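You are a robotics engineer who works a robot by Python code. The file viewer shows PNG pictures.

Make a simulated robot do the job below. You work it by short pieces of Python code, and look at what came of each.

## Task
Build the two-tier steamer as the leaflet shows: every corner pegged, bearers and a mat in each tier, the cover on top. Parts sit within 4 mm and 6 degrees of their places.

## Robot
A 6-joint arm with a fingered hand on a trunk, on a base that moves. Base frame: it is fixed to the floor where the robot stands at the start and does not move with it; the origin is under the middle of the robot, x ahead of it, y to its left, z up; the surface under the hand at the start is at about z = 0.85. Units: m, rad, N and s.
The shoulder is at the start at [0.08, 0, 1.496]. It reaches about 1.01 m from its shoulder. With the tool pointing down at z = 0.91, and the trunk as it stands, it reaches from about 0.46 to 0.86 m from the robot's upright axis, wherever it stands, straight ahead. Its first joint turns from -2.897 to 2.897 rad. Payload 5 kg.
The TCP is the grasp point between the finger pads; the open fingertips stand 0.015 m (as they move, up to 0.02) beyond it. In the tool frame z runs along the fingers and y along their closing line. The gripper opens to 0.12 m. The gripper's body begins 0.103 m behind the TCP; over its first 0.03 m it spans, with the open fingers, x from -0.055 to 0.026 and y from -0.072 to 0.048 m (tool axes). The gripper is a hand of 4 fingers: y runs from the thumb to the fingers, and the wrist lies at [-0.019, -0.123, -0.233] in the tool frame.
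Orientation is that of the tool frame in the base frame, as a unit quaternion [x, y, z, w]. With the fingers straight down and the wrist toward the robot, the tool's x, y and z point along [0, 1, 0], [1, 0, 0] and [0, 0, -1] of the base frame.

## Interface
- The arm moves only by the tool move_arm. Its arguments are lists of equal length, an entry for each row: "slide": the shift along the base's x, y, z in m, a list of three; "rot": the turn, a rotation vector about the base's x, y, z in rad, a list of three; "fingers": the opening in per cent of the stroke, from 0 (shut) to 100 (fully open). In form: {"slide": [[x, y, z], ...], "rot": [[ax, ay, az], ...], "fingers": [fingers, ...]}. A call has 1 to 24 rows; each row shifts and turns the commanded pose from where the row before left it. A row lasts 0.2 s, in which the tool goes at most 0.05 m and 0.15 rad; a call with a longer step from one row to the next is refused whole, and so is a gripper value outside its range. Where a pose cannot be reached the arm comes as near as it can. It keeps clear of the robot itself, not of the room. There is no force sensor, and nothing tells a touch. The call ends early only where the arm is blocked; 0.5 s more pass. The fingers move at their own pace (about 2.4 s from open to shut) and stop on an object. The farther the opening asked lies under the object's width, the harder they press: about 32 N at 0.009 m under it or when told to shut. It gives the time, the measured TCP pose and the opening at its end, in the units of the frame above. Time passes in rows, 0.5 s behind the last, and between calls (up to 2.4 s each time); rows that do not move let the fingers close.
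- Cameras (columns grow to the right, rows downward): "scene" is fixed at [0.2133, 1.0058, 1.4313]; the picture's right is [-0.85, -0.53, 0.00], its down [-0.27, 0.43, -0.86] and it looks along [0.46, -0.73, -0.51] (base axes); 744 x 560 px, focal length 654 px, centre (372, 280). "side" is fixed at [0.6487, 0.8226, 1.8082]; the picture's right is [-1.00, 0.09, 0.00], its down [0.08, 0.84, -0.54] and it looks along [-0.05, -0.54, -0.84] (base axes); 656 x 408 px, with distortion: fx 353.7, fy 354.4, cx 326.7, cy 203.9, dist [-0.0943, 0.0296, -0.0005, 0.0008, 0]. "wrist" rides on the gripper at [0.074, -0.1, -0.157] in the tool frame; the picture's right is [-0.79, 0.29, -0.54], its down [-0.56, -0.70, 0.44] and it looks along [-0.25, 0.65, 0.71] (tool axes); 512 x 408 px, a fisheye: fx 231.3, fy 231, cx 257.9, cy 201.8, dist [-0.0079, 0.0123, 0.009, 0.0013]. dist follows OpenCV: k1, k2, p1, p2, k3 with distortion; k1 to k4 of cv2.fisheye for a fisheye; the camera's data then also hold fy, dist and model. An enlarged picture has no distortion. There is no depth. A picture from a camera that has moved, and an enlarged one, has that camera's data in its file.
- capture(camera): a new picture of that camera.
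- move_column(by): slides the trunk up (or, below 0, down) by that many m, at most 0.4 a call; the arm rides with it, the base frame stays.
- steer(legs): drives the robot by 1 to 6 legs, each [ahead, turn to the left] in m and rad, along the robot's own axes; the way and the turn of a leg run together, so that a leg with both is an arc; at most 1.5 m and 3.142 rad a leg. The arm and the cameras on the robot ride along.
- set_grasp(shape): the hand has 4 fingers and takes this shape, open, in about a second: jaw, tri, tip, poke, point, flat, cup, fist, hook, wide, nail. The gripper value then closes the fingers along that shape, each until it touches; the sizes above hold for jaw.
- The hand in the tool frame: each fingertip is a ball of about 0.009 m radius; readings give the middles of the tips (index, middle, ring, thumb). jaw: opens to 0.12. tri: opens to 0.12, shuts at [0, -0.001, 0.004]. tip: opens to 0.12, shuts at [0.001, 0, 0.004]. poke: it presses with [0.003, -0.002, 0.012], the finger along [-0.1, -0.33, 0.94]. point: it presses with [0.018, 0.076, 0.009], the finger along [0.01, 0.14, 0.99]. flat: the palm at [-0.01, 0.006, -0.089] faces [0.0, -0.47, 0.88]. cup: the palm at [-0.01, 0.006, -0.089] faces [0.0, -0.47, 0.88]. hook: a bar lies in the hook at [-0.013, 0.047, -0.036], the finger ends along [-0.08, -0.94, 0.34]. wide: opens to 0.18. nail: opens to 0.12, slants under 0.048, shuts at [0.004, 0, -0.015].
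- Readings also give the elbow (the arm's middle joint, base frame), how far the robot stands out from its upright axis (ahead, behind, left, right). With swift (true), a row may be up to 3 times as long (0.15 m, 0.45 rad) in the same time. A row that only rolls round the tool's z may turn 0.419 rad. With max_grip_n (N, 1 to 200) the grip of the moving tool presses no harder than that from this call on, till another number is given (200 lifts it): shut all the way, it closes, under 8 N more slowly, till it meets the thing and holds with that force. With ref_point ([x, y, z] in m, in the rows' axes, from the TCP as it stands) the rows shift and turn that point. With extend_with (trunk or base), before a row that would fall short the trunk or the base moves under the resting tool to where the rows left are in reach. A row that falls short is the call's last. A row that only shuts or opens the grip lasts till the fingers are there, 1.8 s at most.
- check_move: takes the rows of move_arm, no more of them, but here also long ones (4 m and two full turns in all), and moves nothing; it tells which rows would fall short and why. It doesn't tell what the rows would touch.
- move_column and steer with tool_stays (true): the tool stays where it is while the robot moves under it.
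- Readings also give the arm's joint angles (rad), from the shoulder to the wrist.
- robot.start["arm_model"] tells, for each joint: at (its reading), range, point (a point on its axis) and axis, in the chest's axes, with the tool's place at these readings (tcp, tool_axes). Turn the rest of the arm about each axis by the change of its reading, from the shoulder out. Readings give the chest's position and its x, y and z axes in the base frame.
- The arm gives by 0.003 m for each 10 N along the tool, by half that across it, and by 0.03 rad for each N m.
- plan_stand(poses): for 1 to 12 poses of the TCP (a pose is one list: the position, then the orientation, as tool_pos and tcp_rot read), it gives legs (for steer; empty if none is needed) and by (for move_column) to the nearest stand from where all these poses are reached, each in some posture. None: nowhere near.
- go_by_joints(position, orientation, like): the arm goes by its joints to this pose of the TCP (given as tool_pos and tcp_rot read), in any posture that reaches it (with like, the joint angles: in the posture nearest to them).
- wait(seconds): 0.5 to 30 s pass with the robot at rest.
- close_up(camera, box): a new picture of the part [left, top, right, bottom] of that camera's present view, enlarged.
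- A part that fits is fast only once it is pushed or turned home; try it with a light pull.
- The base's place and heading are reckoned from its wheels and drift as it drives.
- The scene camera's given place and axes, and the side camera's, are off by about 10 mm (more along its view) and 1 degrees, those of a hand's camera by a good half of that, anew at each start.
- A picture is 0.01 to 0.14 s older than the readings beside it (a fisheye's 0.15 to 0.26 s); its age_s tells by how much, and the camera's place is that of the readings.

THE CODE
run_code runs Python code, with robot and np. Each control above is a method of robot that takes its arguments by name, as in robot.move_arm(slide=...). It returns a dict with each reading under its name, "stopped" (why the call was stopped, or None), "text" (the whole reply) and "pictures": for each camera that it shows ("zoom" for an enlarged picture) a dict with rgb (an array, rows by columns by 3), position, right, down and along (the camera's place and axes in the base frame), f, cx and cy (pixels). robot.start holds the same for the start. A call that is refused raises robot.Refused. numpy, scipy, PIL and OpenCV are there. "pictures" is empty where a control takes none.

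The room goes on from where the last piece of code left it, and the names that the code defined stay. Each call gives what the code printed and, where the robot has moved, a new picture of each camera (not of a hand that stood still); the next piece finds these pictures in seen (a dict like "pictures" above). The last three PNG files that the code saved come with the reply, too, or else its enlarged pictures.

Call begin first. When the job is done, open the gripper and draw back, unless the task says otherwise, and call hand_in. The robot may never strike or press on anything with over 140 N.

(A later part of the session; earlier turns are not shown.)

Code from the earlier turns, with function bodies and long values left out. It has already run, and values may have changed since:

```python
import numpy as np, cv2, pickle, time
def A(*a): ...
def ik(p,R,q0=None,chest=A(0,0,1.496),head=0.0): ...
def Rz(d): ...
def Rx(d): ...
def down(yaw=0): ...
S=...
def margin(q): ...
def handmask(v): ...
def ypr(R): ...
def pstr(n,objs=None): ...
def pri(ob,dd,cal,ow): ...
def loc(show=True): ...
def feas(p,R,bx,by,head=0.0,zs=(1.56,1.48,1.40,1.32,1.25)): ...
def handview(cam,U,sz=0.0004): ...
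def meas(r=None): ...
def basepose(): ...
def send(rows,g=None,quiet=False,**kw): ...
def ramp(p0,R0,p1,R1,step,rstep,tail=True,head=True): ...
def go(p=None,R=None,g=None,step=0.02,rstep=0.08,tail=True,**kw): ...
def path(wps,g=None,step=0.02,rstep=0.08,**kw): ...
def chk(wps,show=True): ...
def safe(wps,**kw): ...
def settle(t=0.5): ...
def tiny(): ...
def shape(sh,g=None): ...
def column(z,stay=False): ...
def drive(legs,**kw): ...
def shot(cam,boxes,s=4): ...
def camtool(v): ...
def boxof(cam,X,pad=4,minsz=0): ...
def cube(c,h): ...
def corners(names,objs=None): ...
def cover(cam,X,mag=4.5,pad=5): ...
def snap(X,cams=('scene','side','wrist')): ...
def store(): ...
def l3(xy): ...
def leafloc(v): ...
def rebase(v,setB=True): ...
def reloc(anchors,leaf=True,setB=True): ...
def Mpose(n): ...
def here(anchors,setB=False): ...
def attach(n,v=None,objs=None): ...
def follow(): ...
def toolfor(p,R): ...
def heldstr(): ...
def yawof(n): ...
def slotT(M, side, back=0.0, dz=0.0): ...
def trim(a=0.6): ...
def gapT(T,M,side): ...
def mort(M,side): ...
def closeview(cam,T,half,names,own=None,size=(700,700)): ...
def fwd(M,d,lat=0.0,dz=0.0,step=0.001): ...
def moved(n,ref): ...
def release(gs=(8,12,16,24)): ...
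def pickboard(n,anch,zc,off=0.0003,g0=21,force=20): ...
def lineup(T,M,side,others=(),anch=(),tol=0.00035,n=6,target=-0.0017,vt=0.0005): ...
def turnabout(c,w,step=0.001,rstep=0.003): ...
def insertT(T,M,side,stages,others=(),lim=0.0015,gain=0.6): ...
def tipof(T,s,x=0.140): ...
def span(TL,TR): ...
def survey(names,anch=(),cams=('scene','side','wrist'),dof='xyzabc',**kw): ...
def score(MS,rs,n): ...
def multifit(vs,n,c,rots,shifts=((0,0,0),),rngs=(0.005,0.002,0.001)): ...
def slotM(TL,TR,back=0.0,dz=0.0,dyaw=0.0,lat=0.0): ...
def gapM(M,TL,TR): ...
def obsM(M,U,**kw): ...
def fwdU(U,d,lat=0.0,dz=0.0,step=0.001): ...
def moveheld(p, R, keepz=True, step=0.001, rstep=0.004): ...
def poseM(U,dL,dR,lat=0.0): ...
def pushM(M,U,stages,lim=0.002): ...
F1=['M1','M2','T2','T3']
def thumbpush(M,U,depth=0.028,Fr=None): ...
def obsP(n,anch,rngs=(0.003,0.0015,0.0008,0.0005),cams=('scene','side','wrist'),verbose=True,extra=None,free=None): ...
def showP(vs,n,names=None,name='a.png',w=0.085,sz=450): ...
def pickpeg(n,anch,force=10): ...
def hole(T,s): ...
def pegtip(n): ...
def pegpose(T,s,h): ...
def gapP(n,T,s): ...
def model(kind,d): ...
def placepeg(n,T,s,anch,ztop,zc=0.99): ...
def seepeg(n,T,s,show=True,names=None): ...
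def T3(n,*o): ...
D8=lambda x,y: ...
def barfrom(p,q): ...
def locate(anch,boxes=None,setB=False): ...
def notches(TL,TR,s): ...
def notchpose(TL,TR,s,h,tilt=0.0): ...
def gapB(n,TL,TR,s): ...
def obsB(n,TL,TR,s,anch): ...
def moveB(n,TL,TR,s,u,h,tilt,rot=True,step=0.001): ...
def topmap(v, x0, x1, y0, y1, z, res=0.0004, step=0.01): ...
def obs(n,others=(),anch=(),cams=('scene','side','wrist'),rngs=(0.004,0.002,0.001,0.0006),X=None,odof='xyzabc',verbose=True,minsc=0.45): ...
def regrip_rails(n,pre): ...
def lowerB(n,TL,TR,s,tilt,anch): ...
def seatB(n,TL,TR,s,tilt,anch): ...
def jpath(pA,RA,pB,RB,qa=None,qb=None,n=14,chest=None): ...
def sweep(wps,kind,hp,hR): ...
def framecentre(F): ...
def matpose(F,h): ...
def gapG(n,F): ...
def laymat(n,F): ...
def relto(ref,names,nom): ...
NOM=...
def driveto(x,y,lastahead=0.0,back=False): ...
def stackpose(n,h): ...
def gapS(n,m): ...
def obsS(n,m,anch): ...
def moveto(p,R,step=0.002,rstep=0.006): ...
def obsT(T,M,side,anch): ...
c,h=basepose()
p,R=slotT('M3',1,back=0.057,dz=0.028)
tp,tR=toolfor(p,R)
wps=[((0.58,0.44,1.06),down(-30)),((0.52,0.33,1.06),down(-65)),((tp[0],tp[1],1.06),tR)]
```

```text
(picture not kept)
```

```python
AN=F1+['T1']
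moveto(*slotT('M3',1,back=0.052,dz=0.008))
vs,g=obsT('T4','M3',1,AN)
moveto(*slotT('M3',1,back=0.050,dz=0.0025),step=0.001,rstep=0.003)
vs,g=obsT('T4','M3',1,AN)
ok=lineup('T4','M3',1,anch=AN,target=-0.0022); print(ok); print(pstr('M3')); tiny()
```

```text
T4 in tool [-0.6 -1.1 23.7], rot [ 2.14 -0.4  -0.45] dev [ 0.1 -1.1 -1. ]
T4 in M3: tip depth -9.7 (home 42)  lat 0.16 vert 9.49 | shoulder lat -0.28 vert 9.31 | yaw,pitch,roll [ 0.61 -0.24  0.21]
    T4 in tool [-0.7 -1.1 23.6], rot [ 2.13 -0.37 -0.46] dev [ 0.6 -0.8 -1.3]
T4 in M3: tip depth -7.6 (home 42)  lat 0.53 vert 2.39 | shoulder lat 0.44 vert 2.50 | yaw,pitch,roll [0.12 0.16 0.03]
T4 in M3: tip depth -7.6 (home 42)  lat 0.53 vert 2.39 | shoulder lat 0.44 vert 2.50 | yaw,pitch,roll [0.12 0.16 0.03]
 t=1156.3 p [0.4983 0.2373 0.9777] err mm [ 0.3 -0.3 -2. ] rot err deg [ 0.07 -0.41  0.27] w 0.0093 
    T4 in tool [-0.7 -2.  23.2], rot [ 1.52 -0.05 -1.57] dev [ 0.3 -0.5 -1.1]
T4 in M3: tip depth -2.5 (home 42)  lat 4.34 vert 1.73 | shoulder lat 3.43 vert 1.64 | yaw,pitch,roll [ 1.25 -0.13 -0.53]
 t=1158.1 p [0.4966 0.2346 0.9784] err mm [-1.8  0.   0.2] rot err deg [ 0.18 -0.64  0.39] w 0.0094 
    T4 in tool [-0.7 -1.1 23.5], rot [ 1.37 -0.32 -1.27] dev [-1.1 -0.1 -0.4]
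T4 in M3: tip depth -3.5 (home 42)  lat 0.02 vert 0.17 | shoulder lat -0.69 vert 0.27 | yaw,pitch,roll [ 0.96  0.13 -0.71]
 t=1159.1 p [0.4967 0.2345 0.9783] err mm [-3.1 -0.1  0.2] rot err deg [ 0.07 -0.41  0.39] w 0.0096 
    T4 in tool [-0.7 -1.1 23.5], rot [ 1.48 -0.35 -1.12] dev [-1.4 -0.1 -0.3]
T4 in M3: tip depth -2.6 (home 42)  lat -0.38 vert 0.07 | shoulder lat -0.98 vert 0.19 | yaw,pitch,roll [ 0.82  0.16 -0.58]
 t=1160.0 p [0.4989 0.2347 0.9775] err mm [-1.2 -0.2 -0.6] rot err deg [ 0.07 -0.52  0.39] w 0.0096 
    T4 in tool [-0.7 -1.2 23.5], rot [ 1.64 -0.32 -0.99] dev [-0.5 -0.7 -0.2]
T4 in M3: tip depth -1.2 (home 42)  lat -0.98 vert 0.18 | shoulder lat -1.47 vert 0.28 | yaw,pitch,roll [ 0.67  0.14 -0.42]
 t=1161.0 p [0.4989 0.2351 0.9784] err mm [-0.2 -0.4  0.4] rot err deg [ 0.07 -0.52  0.39] w 0.0096 
    T4 in tool [-0.7 -1.  23.4], rot [ 1.23 -0.37 -0.95] dev [ 0.3 -0.8 -0.2]
T4 in M3: tip depth -1.4 (home 42)  lat -0.60 vert 0.13 | shoulder lat -1.08 vert 0.23 | yaw,pitch,roll [ 0.65  0.14 -0.87]
 t=1162.0 p [0.4985 0.2352 0.9778] err mm [ 0.2 -0.8 -0.1] rot err deg [ 0.07 -0.52  0.39] w 0.0096 
    T4 in tool [-0.6 -0.9 23.3], rot [ 0.64 -0.38 -0.94] dev [ 0.9 -0.6 -0.1]
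False
M3 p(mm) [647.8 132.9 954.4] ypr [90.31  0.03 -0.19]
at 1162 s; pictures: scene, wrist, side, t.png
```

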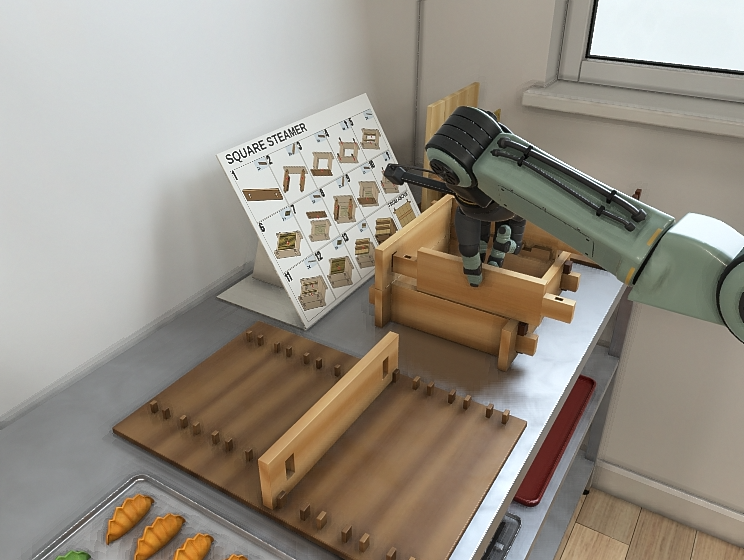

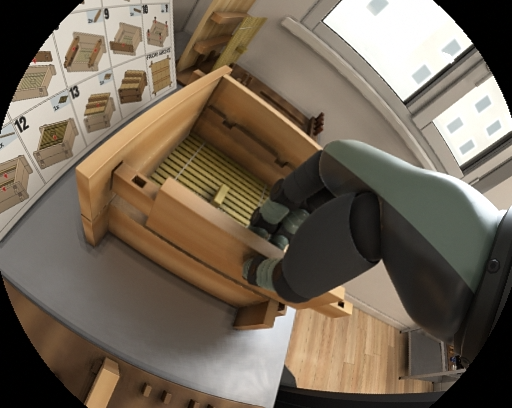

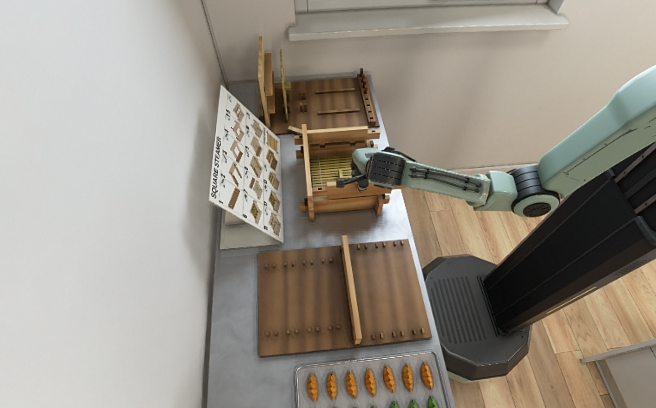

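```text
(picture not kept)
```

```python
tip,sh,e=gapT('T4','M3',1)
c=mort('M3',1); Rw=Rz(-0.5)
go(c+Rw@(S.p-c)+A(-0.0008,0,0.0005),Rw@S.R,step=0.001,rstep=0.003,tail=False)
vs,g=obsT('T4','M3',1,AN); tiny()
```

```text
T4 in M3: tip depth -1.5 (home 42)  lat -0.14 vert 0.22 | shoulder lat -0.61 vert 0.33 | yaw,pitch,roll [ 0.64  0.15 -1.48]
 t=1163.1 p [0.4982 0.2357 0.9779] err mm [ 0.7 -1.5 -0.5] rot err deg [-0.39 -0.18  0.43] w 0.0097 
    T4 in tool [-0.5 -0.9 23.3], rot [ 0.66  0.03 -1.3 ] dev [ 1.3 -1.4 -0.6]
T4 in M3: tip depth -1.9 (home 42)  lat -0.14 vert 0.20 | shoulder lat -0.52 vert 0.32 | yaw,pitch,roll [ 0.53  0.16 -1.82]
at 1164 s; pictures: scene, wrist, side, t.png
```

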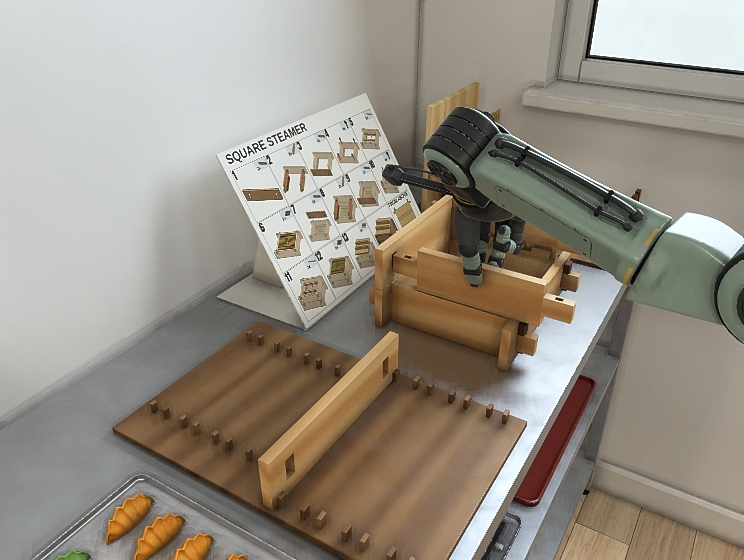

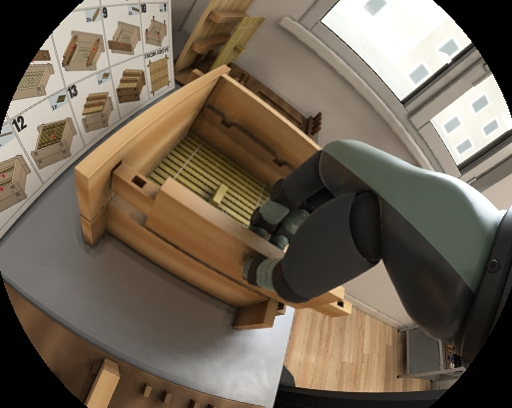

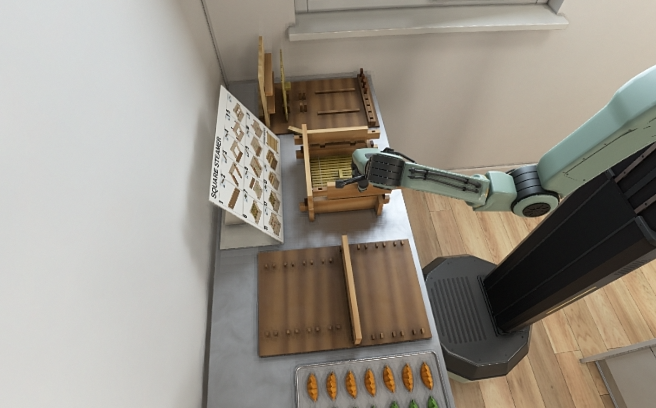

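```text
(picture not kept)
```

```python
fwd('M3',-0.004); fwd('M3',0.0035)
vs,g=obsT('T4','M3',1,AN); tiny()
```

```text
t=1164.8 p [0.4922 0.237  0.9773] err mm [-1.3 -0.1 -1.1] rot err deg [-0.27 -0.07  0.31] w 0.0097 
 t=1165.9 p [0.4956 0.2362 0.9778] err mm [-1.4 -1.  -0.6] rot err deg [-0.27 -0.07  0.31] w 0.0097 
    T4 in tool [-0.4 -1.  23.5], rot [ 1.1  -0.03 -0.55] dev [-0.5 -0.8 -0.5]
T4 in M3: tip depth -4.0 (home 42)  lat -1.26 vert 0.13 | shoulder lat -1.08 vert 0.30 | yaw,pitch,roll [-0.25  0.23 -1.31]
at 1166 s; pictures: scene, wrist, side, t.png
```

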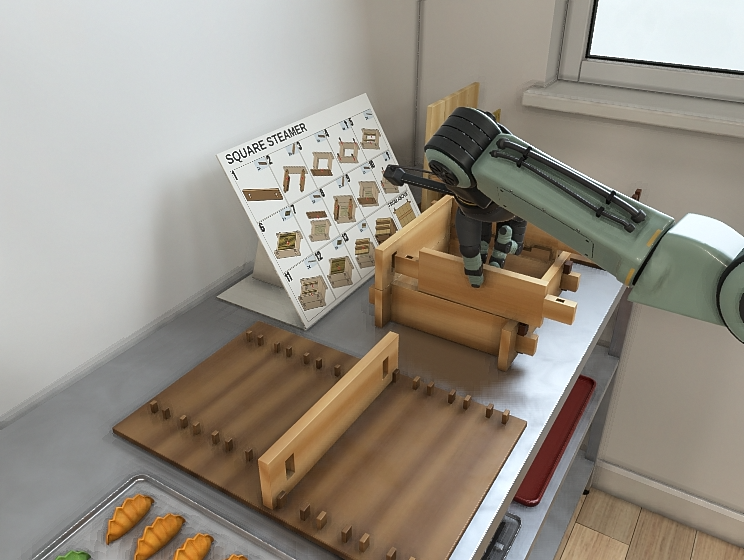

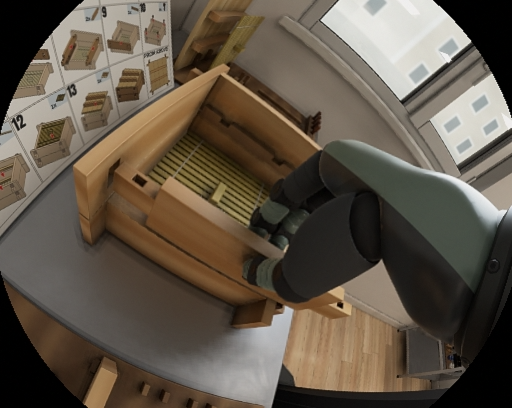

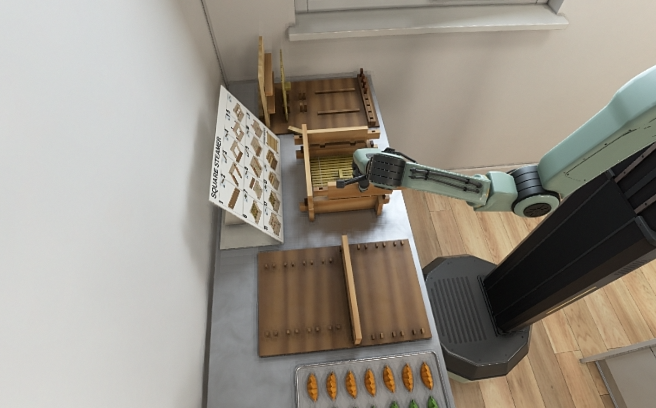

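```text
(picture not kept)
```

```python
go(S.p+A(-0.003,0.0007,0),Rx(1.0)@S.R,step=0.001,rstep=0.004,tail=False); fwd('M3',0.0045)
vs,g=obsT('T4','M3',1,AN); tiny()
```

```text
t=1167.7 p [0.4936 0.2359 0.9784] err mm [-0.4 -1.9  0. ] rot err deg [-0.12  0.02  0.31] w 0.0096 
 t=1169.0 p [0.4968 0.2368 0.9776] err mm [-1.7 -1.1 -0.8] rot err deg [-0.12  0.02  0.31] w 0.0096 
    T4 in tool [-0.5 -1.1 23.5], rot [ 0.97  0.12 -0.58] dev [-0.3 -0.9 -0.6]
T4 in M3: tip depth -2.4 (home 42)  lat -0.06 vert 0.03 | shoulder lat 0.09 vert 0.17 | yaw,pitch,roll [-0.21  0.19 -0.32]
at 1170 s; pictures: scene, wrist, side, t.png
```

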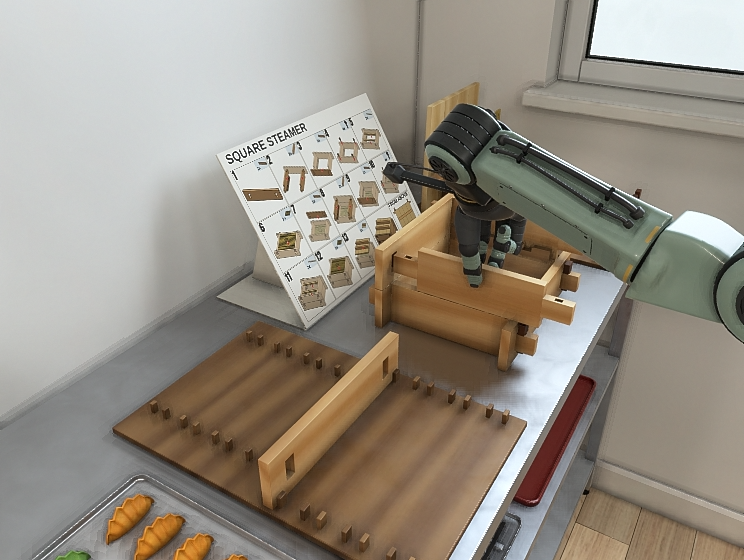

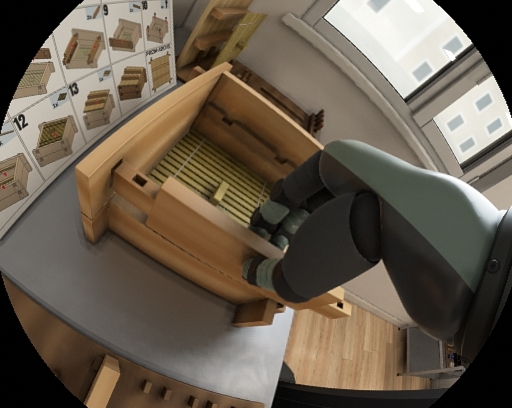

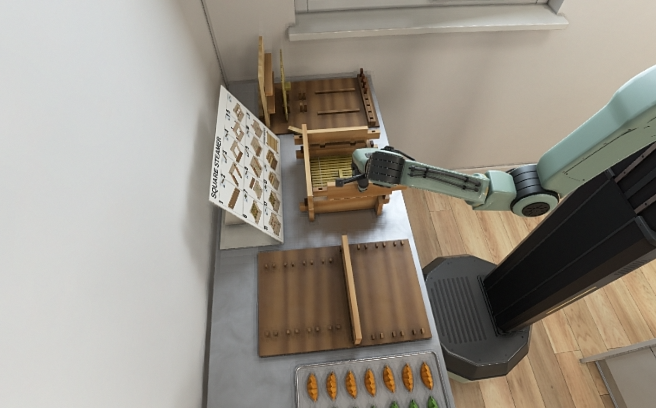

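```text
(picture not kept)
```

```python
vs=insertT('T4','M3',1,[0.0035,0.004,0.005,0.006,0.007,0.007,0.007],lim=0.0008); gapS('M3','M1'); tiny()
```

```text
T4 in M3: tip depth -2.4 (home 42)  lat -0.06 vert 0.03 | shoulder lat 0.09 vert 0.17 | yaw,pitch,roll [-0.21  0.19 -0.32]
 t=1170.7 p [0.5006 0.2377 0.9771] err mm [-1.4 -0.3 -1.3] rot err deg [-0.12  0.02  0.31] w 0.0104 
    M3 p(mm) [648.8 133.  954.4] ypr [90.18  0.03  0.42] moved 1.9 dev [-0.4 -0.3 -0.6]
T4 in M3: tip depth -0.4 (home 42)  lat 2.84 vert -0.06 | shoulder lat 2.23 vert -0.38 | yaw,pitch,roll [ 0.84 -0.44  0.13]
M3 on M1: left end x 1.66 h -0.23 | right end x 0.50 h -0.06 | along -1.16 | lean 0.42
at 1171 s; pictures: scene, wrist, side, t.png
```

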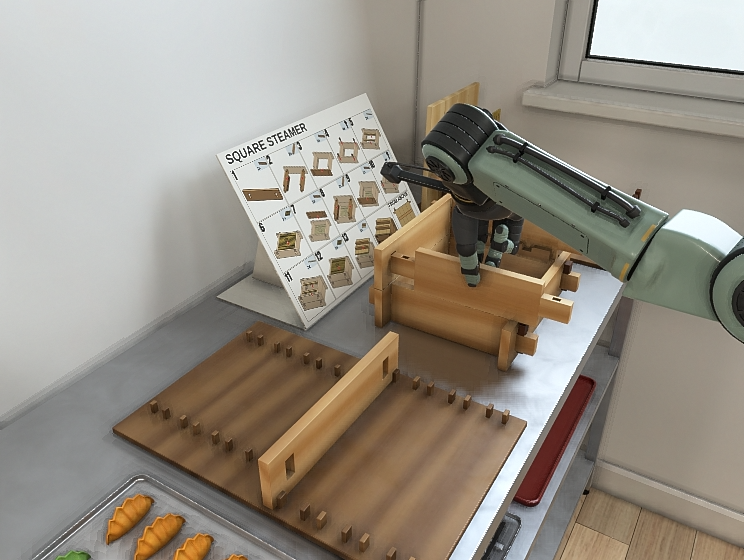

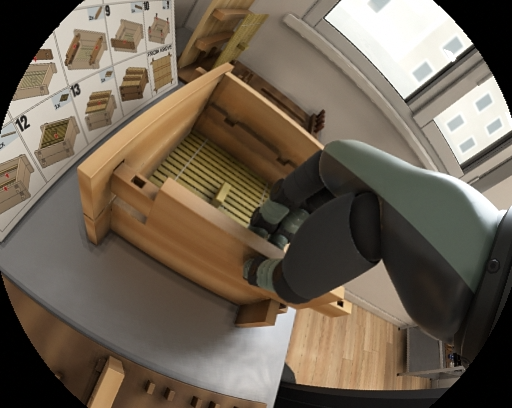

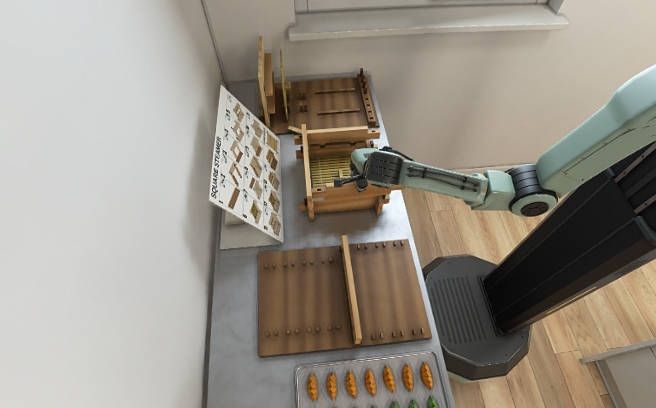

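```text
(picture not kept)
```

```python
def obsT2(T,M,side,anch,oth=()):
    vs=obs(T,[M]+list(oth),anch=anch,verbose=False); print('   ',heldstr(),'dev',np.round(S.dev[0]*1000,1),'w',S.last['grip_width']); return vs,gapT(T,M,side)
fwd('M3',-0.004)
vs,g=obsT2('T4','M3',1,F1,['T1']); gapS('M3','M1'); gapT('T1','M3',-1); print(S.last['fingertips']); tiny()
```

```text
t=1172.2 p [0.4967 0.2367 0.9776] err mm [-1.3 -1.2 -0.8] rot err deg [-0.12  0.02  0.31] w 0.0097 
    T4 in tool [-0.4 -1.4 23.3], rot [ 1.55 -0.02 -1.41] dev [ 0.5 -1.6 -0.6] w 0.0097
T4 in M3: tip depth -3.0 (home 42)  lat 1.66 vert -0.03 | shoulder lat 1.04 vert 0.21 | yaw,pitch,roll [0.84 0.33 0.31]
M3 on M1: left end x 1.58 h -0.45 | right end x -0.01 h -0.18 | along -1.28 | lean -0.21
T1 in M3: tip depth 41.9 (home 42)  lat 0.83 vert -0.02 | shoulder lat 0.55 vert 0.11 | yaw,pitch,roll [0.38 0.18 0.39]
[[0.0125, 0.0111, 0.0036], [-0.0108, 0.0118, 0.0035], [-0.033, -0.0055, -0.0783], [-0.0006, -0.0152, 0.0024]]
at 1173 s; pictures: scene, wrist, side, t.png
```

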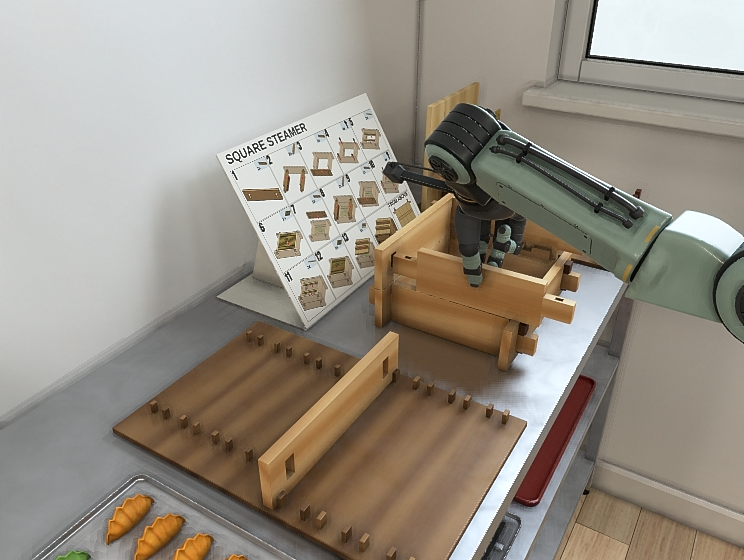

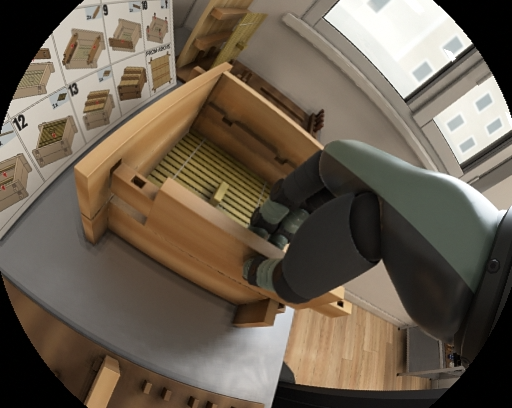

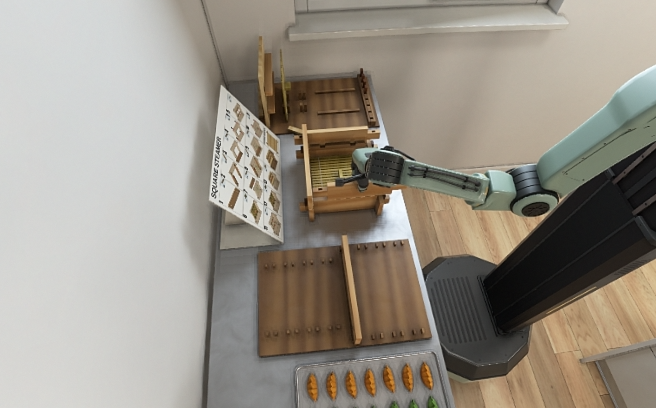

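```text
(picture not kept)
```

```python
go(S.p+A(-0.002,0,0),Rz(-0.6)@S.R,step=0.001,rstep=0.004,tail=False); fwd('M3',0.0032)
vs,g=obsT2('T4','M3',1,F1); print(S.last['fingertips']); tiny()
```

```text
t=1173.6 p [0.4953 0.2367 0.9773] err mm [-0.7 -1.2 -1.1] rot err deg [-0.13  0.02 -0.01] w 0.0088 
 t=1174.7 p [0.4986 0.2368 0.9783] err mm [-0.6 -1.2 -0.1] rot err deg [-0.13  0.02 -0.01] w 0.0085 
    T4 in tool [-0.1 -0.9 23.7], rot [ 1.53  0.09 -0.48] dev [-0.4 -0.6 -0.4] w 0.0085
T4 in M3: tip depth -2.3 (home 42)  lat -2.46 vert 0.05 | shoulder lat -1.69 vert 0.21 | yaw,pitch,roll [-1.06  0.22  0.27]
[[0.0125, 0.0111, 0.0036], [-0.0115, 0.012, 0.0053], [-0.033, -0.0055, -0.0783], [0.0004, -0.0149, 0.0034]]
at 1175 s; pictures: scene, wrist, side, t.png
```

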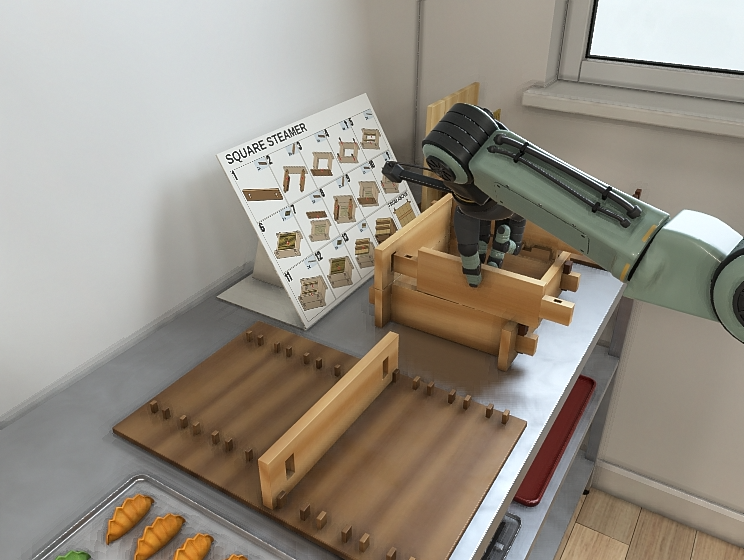

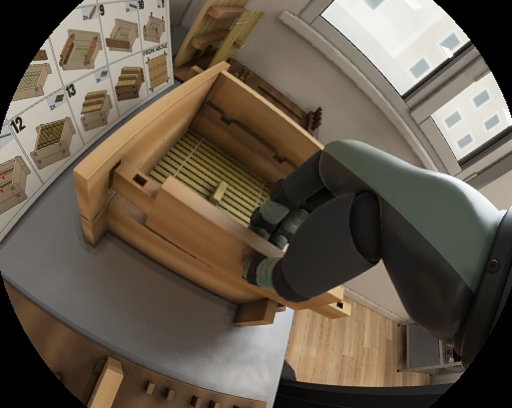

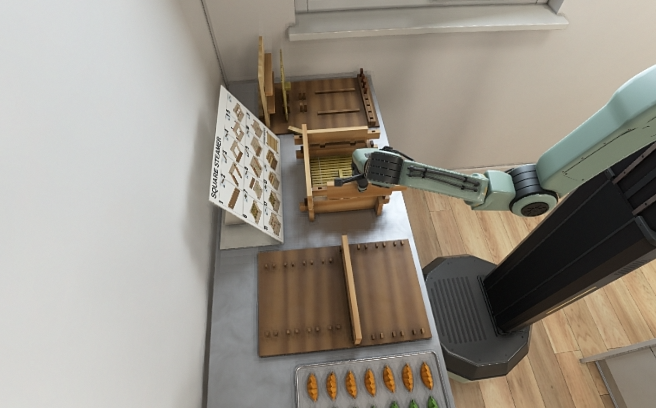

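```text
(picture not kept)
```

```python
go(S.p+A(-0.001,0,0),Rz(0.6)@S.R,step=0.001,rstep=0.004,tail=False); fwd('M3',0.0018)
vs,g=obsT2('T4','M3',1,F1); print(S.last['fingertips']); tiny()
```

```text
t=1175.9 p [0.4987 0.2367 0.9782] err mm [ 0.5 -1.3 -0.2] rot err deg [-0.01 -0.09 -0.04] w 0.0085 
 t=1176.5 p [0.4979 0.2367 0.977 ] err mm [-2.1 -1.3 -1.4] rot err deg [-0.13  0.02 -0.04] w 0.0085 
    T4 in tool [-0.2 -0.9 23.6], rot [ 1.54  0.06 -0.21] dev [-0.8 -1.3 -0.5] w 0.0085
T4 in M3: tip depth -1.9 (home 42)  lat -2.59 vert 0.06 | shoulder lat -1.98 vert 0.19 | yaw,pitch,roll [-0.83  0.18  0.3 ]
[[0.0125, 0.0111, 0.0036], [-0.0115, 0.012, 0.0053], [-0.033, -0.0055, -0.0783], [0.0004, -0.0149, 0.0034]]
at 1177 s; pictures: scene, wrist, side, t.png
```

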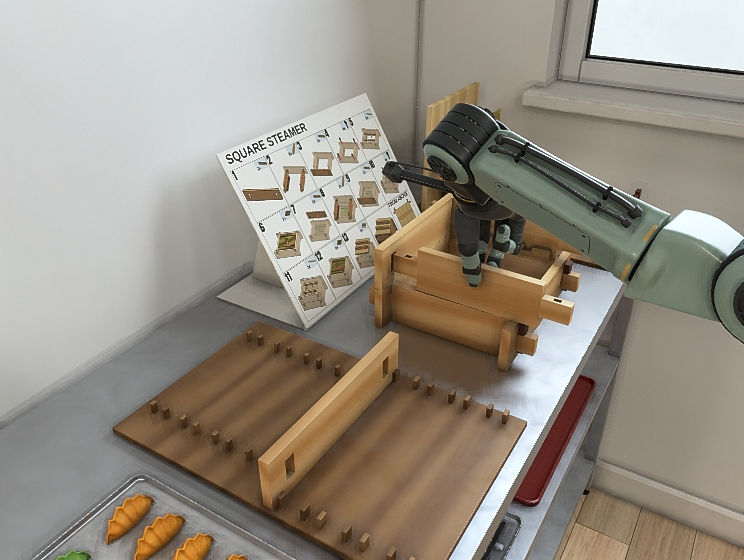

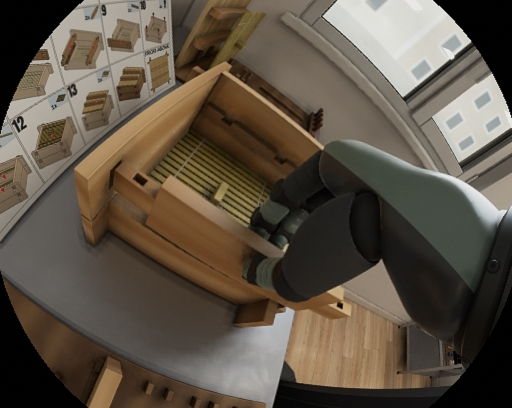

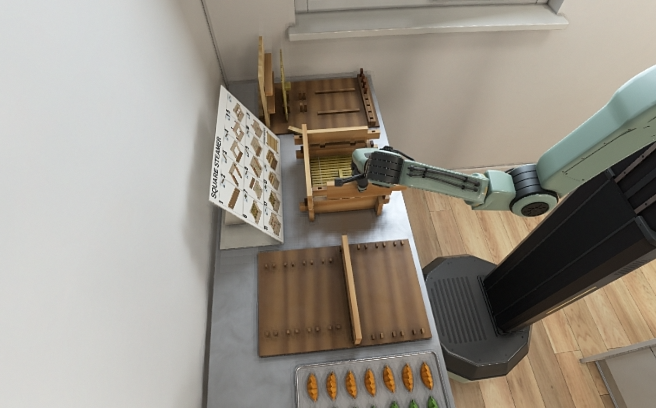

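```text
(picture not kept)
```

```python
go(S.p+A(-0.003,0.0006,0),Rz(0.4)@S.R,step=0.001,rstep=0.004,tail=False); fwd('M3',0.003)
vs,g=obsT2('T4','M3',1,F1); print(S.last['fingertips']); tiny()
```

```text
t=1178.1 p [0.495  0.2374 0.9783] err mm [-2.  -1.1 -0.1] rot err deg [-0.13 -0.09 -0.09] w 0.0085 
 t=1178.9 p [0.4979 0.2372 0.9779] err mm [-2.1 -1.4 -0.5] rot err deg [-0.01  0.02  0.02] w 0.0085 
    T4 in tool [-0.1 -0.8 23.8], rot [ 1.43  0.07 -0.26] dev [-1.  -1.  -0.4] w 0.0085
T4 in M3: tip depth -2.0 (home 42)  lat -0.37 vert 0.01 | shoulder lat -0.17 vert 0.16 | yaw,pitch,roll [-0.27  0.2   0.22]
[[0.0125, 0.0111, 0.0036], [-0.0115, 0.012, 0.0053], [-0.033, -0.0055, -0.0783], [0.0004, -0.0149, 0.0034]]
at 1179 s; pictures: scene, wrist, side, t.png
```

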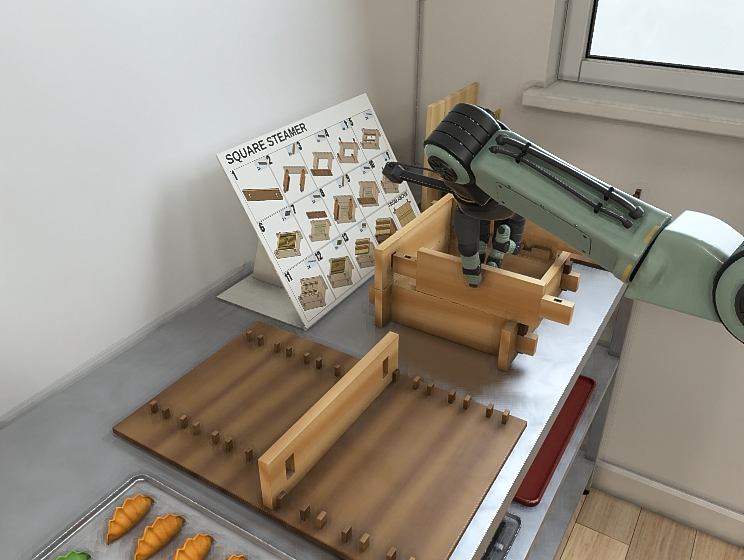

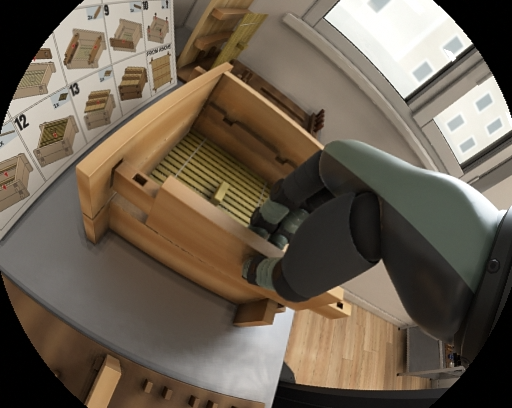

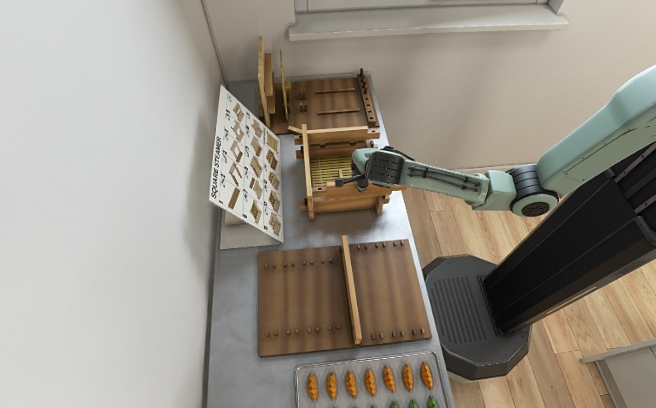

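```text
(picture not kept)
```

```python
vs=insertT('T4','M3',1,[0.0025,0.003,0.004,0.005],lim=0.0007); gapS('M3','M1'); tiny()
```

```text
T4 in M3: tip depth -2.0 (home 42)  lat -0.37 vert 0.01 | shoulder lat -0.17 vert 0.16 | yaw,pitch,roll [-0.27  0.2   0.22]
 t=1180.4 p [0.5005 0.2385 0.9782] err mm [-2.  -0.3 -0.2] rot err deg [-0.01  0.02  0.02] w 0.0085 
    M3 p(mm) [648.2 132.9 954.3] ypr [90.11  0.03 -0.19] moved 0.1 dev [-0.8 -1.6 -0.4]
T4 in M3: tip depth 0.6 (home 42)  lat -0.82 vert 0.02 | shoulder lat -0.59 vert 0.16 | yaw,pitch,roll [-0.32  0.18  0.19]
 t=1181.9 p [0.5035 0.2382 0.9781] err mm [-2.  -1.  -0.3] rot err deg [-0.01  0.02  0.02] w 0.0085 
    M3 p(mm) [648.1 132.9 954.3] ypr [90.09  0.04 -0.2 ] moved 0.1 dev [-1.  -1.5 -0.3]
T4 in M3: tip depth 3.5 (home 42)  lat -0.32 vert -0.02 | shoulder lat -0.09 vert 0.13 | yaw,pitch,roll [-0.31  0.2   0.21]
 t=1183.5 p [0.508  0.2388 0.9781] err mm [-1.5 -0.7 -0.3] rot err deg [-0.01  0.02  0.02] w 0.0085 
    M3 p(mm) [648.1 133.  954.3] ypr [90.09  0.05 -0.15] moved 0.1 dev [-1.2 -1.  -0.2]
T4 in M3: tip depth 7.7 (home 42)  lat 0.44 vert -0.01 | shoulder lat 0.63 vert 0.12 | yaw,pitch,roll [-0.26  0.18  0.23]
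 t=1185.5 p [0.513  0.2376 0.9774] err mm [-1.5 -1.6 -1. ] rot err deg [-0.01 -0.09  0.02] w 0.0084 
    M3 p(mm) [648.2 133.4 954.3] ypr [90.01  0.06 -0.16] moved 0.5 dev [-0.7 -1.2 -0.4]
T4 in M3: tip depth 12.9 (home 42)  lat 0.58 vert -0.01 | shoulder lat 0.42 vert 0.14 | yaw,pitch,roll [0.22 0.2  0.11]
M3 on M1: left end x 1.83 h -0.40 | right end x -0.19 h -0.10 | along -0.77 | lean -0.16
at 1186 s; pictures: scene, wrist, side, t.png
```

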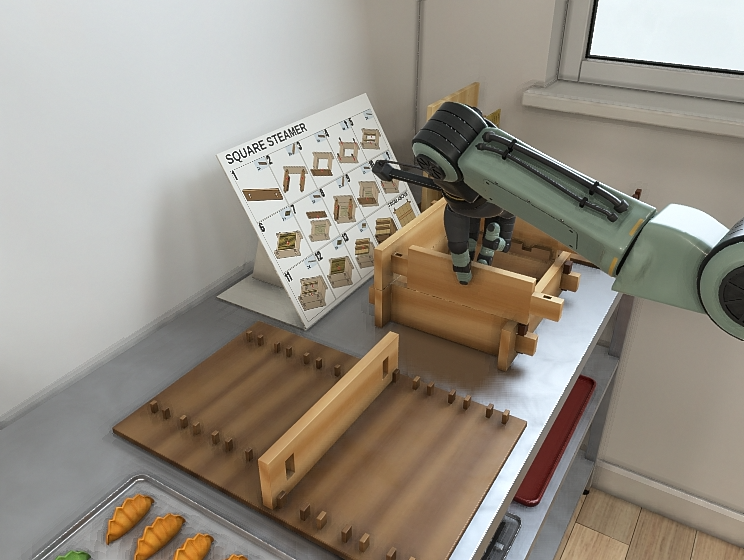

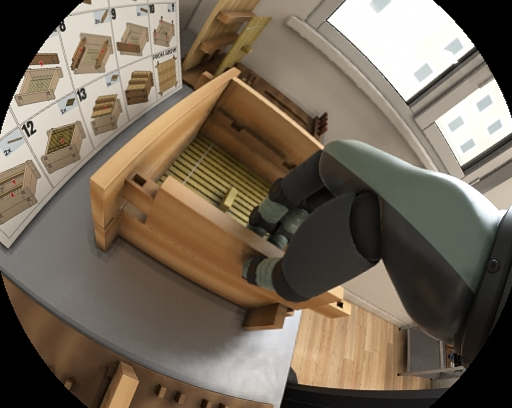

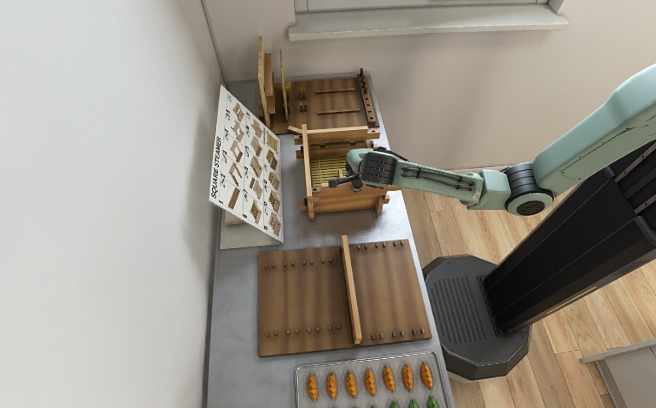

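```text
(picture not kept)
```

```python
vs=insertT('T4','M3',1,[0.006,0.006,0.006,0.007],lim=0.0009); gapS('M3','M1'); tiny()
```

```text
T4 in M3: tip depth 12.9 (home 42)  lat 0.58 vert -0.01 | shoulder lat 0.42 vert 0.14 | yaw,pitch,roll [0.22 0.2  0.11]
 t=1187.7 p [0.5189 0.2388 0.9777] err mm [-1.6 -0.1 -0.7] rot err deg [-0.01 -0.09  0.02] w 0.0084 
    M3 p(mm) [648.3 133.6 954.3] ypr [90.01  0.05 -0.15] moved 0.2 dev [-0.8 -0.6 -0.5]
T4 in M3: tip depth 18.7 (home 42)  lat 0.55 vert -0.03 | shoulder lat 0.41 vert 0.09 | yaw,pitch,roll [0.19 0.16 0.07]
 t=1189.8 p [0.5248 0.2374 0.9778] err mm [-1.7 -1.1 -0.6] rot err deg [-0.01 -0.09  0.02] w 0.0085 
    M3 p(mm) [648.4 133.1 954.3] ypr [89.92  0.05 -0.03] moved 0.7 dev [-0.4 -1.3 -0.5]
T4 in M3: tip depth 24.5 (home 42)  lat -0.37 vert -0.03 | shoulder lat -0.41 vert -0.01 | yaw,pitch,roll [0.06 0.03 0.25]
 t=1191.9 p [0.5306 0.238  0.9781] err mm [-1.9 -0.8 -0.3] rot err deg [-0.12  0.03  0.02] w 0.0085 
    M3 p(mm) [648.5 132.9 954.3] ypr [89.9   0.05 -0.03] moved 0.2 dev [-0.4 -1.3 -0.4]
T4 in M3: tip depth 30.6 (home 42)  lat -0.36 vert -0.01 | shoulder lat -0.28 vert 0.02 | yaw,pitch,roll [-0.12  0.04  0.39]
 t=1194.2 p [0.5389 0.2367 0.9772] err mm [-0.6 -2.3 -1.2] rot err deg [-0.12  0.03  0.02] w 0.0085 
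    M3 p(mm) [649.1 132.4 954.3] ypr [89.73  0.02  0.19] moved 1.3 dev [-0.7 -2.2 -0.6]
T4 in M3: tip depth 36.3 (home 42)  lat -0.10 vert 0.10 | shoulder lat -0.25 vert -0.05 | yaw,pitch,roll [ 0.2  -0.2   0.64]
M3 on M1: left end x 3.18 h -0.32 | right end x -0.19 h -0.23 | along -1.72 | lean 0.19
at 1195 s; pictures: scene, wrist, side, t.png
```

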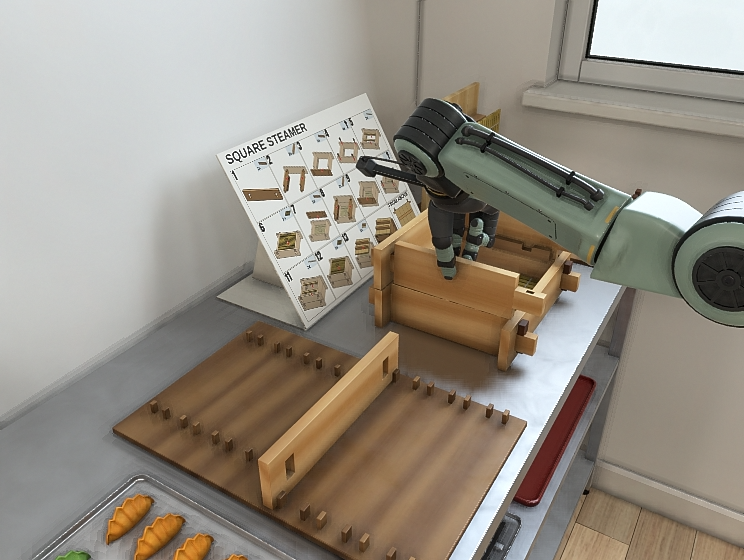

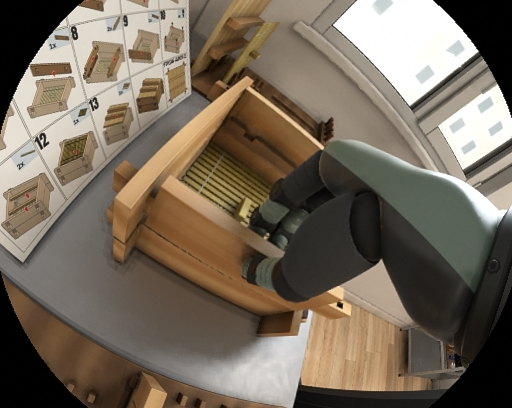

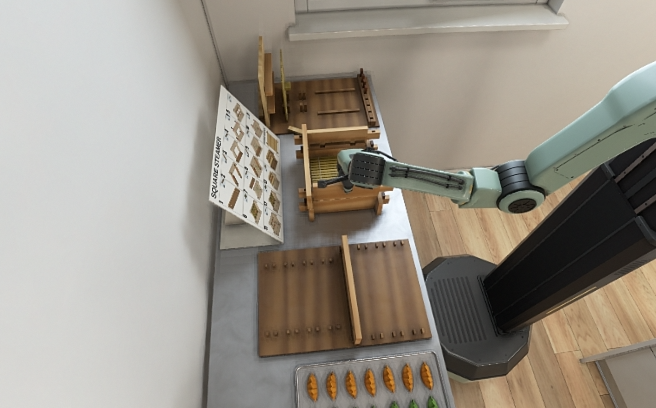

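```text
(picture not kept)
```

```python
relto('M1',['M3','T4'],NOM)
fwd('M3',0.0025,lat=0.0014); vs,g=obsT2('T4','M3',1,F1,['T1']); gapS('M3','M1'); relto('M1',['M3','T4','T1'],NOM); span('T4','T1'); tiny()
```

```text
M3 off [ 1.6 -1.7 -0.3] yaw -0.69
  T4 off [-2.8 -1.  -0.3] yaw -0.49
 t=1195.5 p [0.5406 0.2402 0.9773] err mm [-1.5 -0.2 -1.1] rot err deg [-0.24 -0.09 -0.09] w 0.0085 
    T4 in tool [ 0.  -0.8 23.5], rot [1.35 0.24 0.04] dev [-0.  -1.3 -0.6] w 0.0085
T4 in M3: tip depth 39.4 (home 42)  lat 0.48 vert 0.30 | shoulder lat 0.66 vert 0.14 | yaw,pitch,roll [-0.24 -0.22  0.01]
M3 on M1: left end x 3.15 h -0.39 | right end x -0.35 h -0.06 | along -1.50 | lean 0.16
  M3 off [ 1.5 -1.5 -0.2] yaw -0.72
  T4 off [ 0.3  1.  -0.3] yaw -0.96
  T1 off [ 0.4 -0.7  0.3] yaw -0.33
near tips [402.  240.6 954.2] [403.6  27.4 955.5] span 213.23 at shoulders 212.76
at 1196 s; pictures: scene, wrist, side, t.png
```

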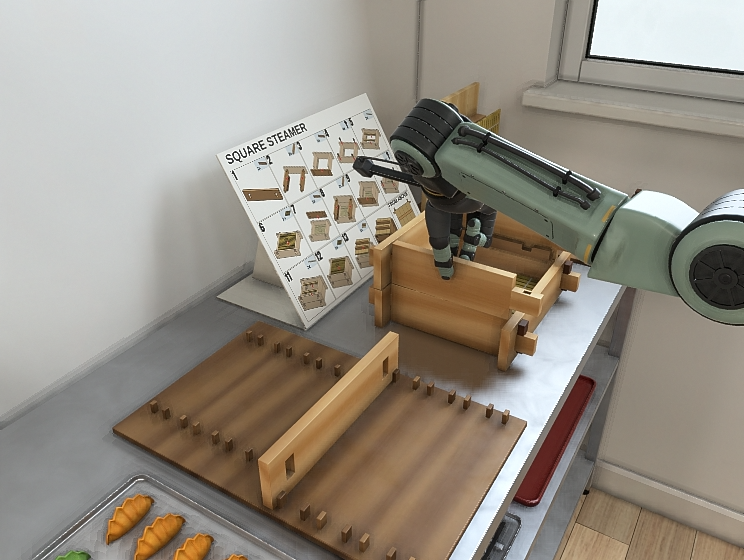

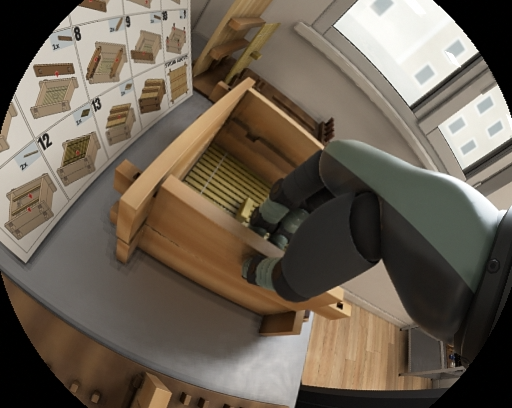

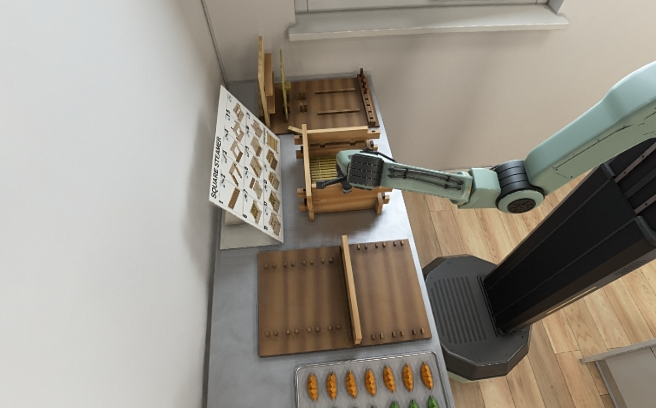

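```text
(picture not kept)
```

```python
c=mort('M3',1); Rw=Rz(0.75)
go(c+Rw@(S.p-c)+A(-0.0005,0.0003,0),Rw@S.R,step=0.001,rstep=0.003,tail=False)
vs,g=obsT2('T4','M3',1,F1,['T1']); gapS('M3','M1'); relto('M1',['M3','T4','T1'],NOM); span('T4','T1'); tiny()
```

```text
t=1197.5 p [0.5396 0.239  0.9786] err mm [-1.8 -0.4  0.2] rot err deg [-0.12 -0.2   0.19] w 0.0084 
    T4 in tool [ 0.2 -1.  23.6], rot [1.86 0.14 0.85] dev [-0.3 -1.1 -0.4] w 0.0084
T4 in M3: tip depth 39.1 (home 42)  lat 0.32 vert 0.16 | shoulder lat 0.38 vert 0.13 | yaw,pitch,roll [-0.08 -0.04  0.53]
M3 on M1: left end x 3.00 h -0.47 | right end x -0.63 h -0.35 | along -1.54 | lean 0.05
  M3 off [ 1.2 -1.5 -0.4] yaw -0.74
  T4 off [-0.3  0.4 -0.3] yaw -0.82
  T1 off [ 0.2 -0.7  0. ] yaw -0.30
near tips [401.4 239.7 954.3] [403.4  27.3 955.1] span 212.38 at shoulders 212.00
at 1198 s; pictures: scene, wrist, side, t.png
```

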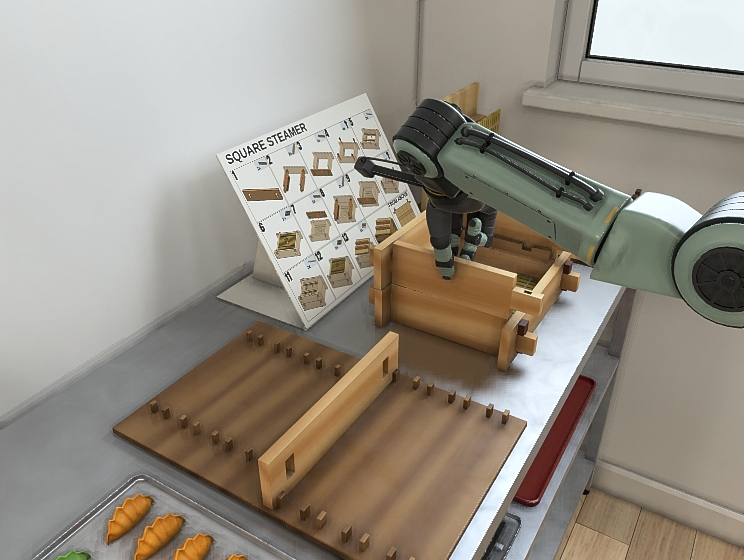

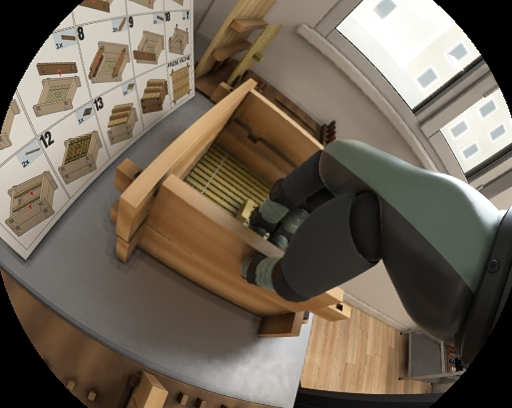

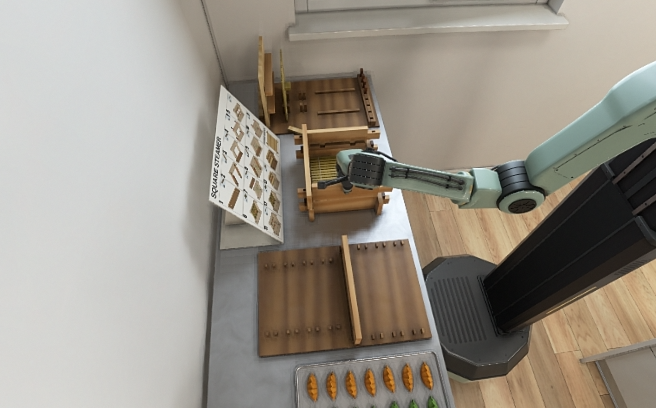

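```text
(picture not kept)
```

```python
fwd('M3',-0.003,lat=0.0005,dz=0.0003)
vs,g=obsT2('T4','M3',1,F1,['T1']); gapS('M3','M1'); relto('M1',['M3','T4','T1'],NOM); span('T4','T1'); tiny()
```

```text
t=1199.0 p [0.5383 0.2397 0.9778] err mm [-0.1 -0.2 -0.9] rot err deg [-0.24 -0.2   0.08] w 0.0084 
    T4 in tool [ 0.3 -0.8 23.5], rot [1.24 0.09 0.59] dev [ 0.5 -0.7 -0.9] w 0.0084
T4 in M3: tip depth 37.4 (home 42)  lat 0.62 vert 0.21 | shoulder lat 0.57 vert 0.17 | yaw,pitch,roll [ 0.07 -0.06 -0.19]
M3 on M1: left end x 2.51 h -0.37 | right end x -0.50 h -0.11 | along -0.54 | lean -0.01
  M3 off [ 1.  -0.5 -0.2] yaw -0.62
  T4 off [-2.5  1.1 -0.3] yaw -0.54
  T1 off [ 0.  -0.6  0.1] yaw 0.05
near tips [399.2 239.7 954.1] [403.3  26.6 954.6] span 213.17 at shoulders 212.74
at 1199 s; pictures: scene, wrist, side, t.png
```

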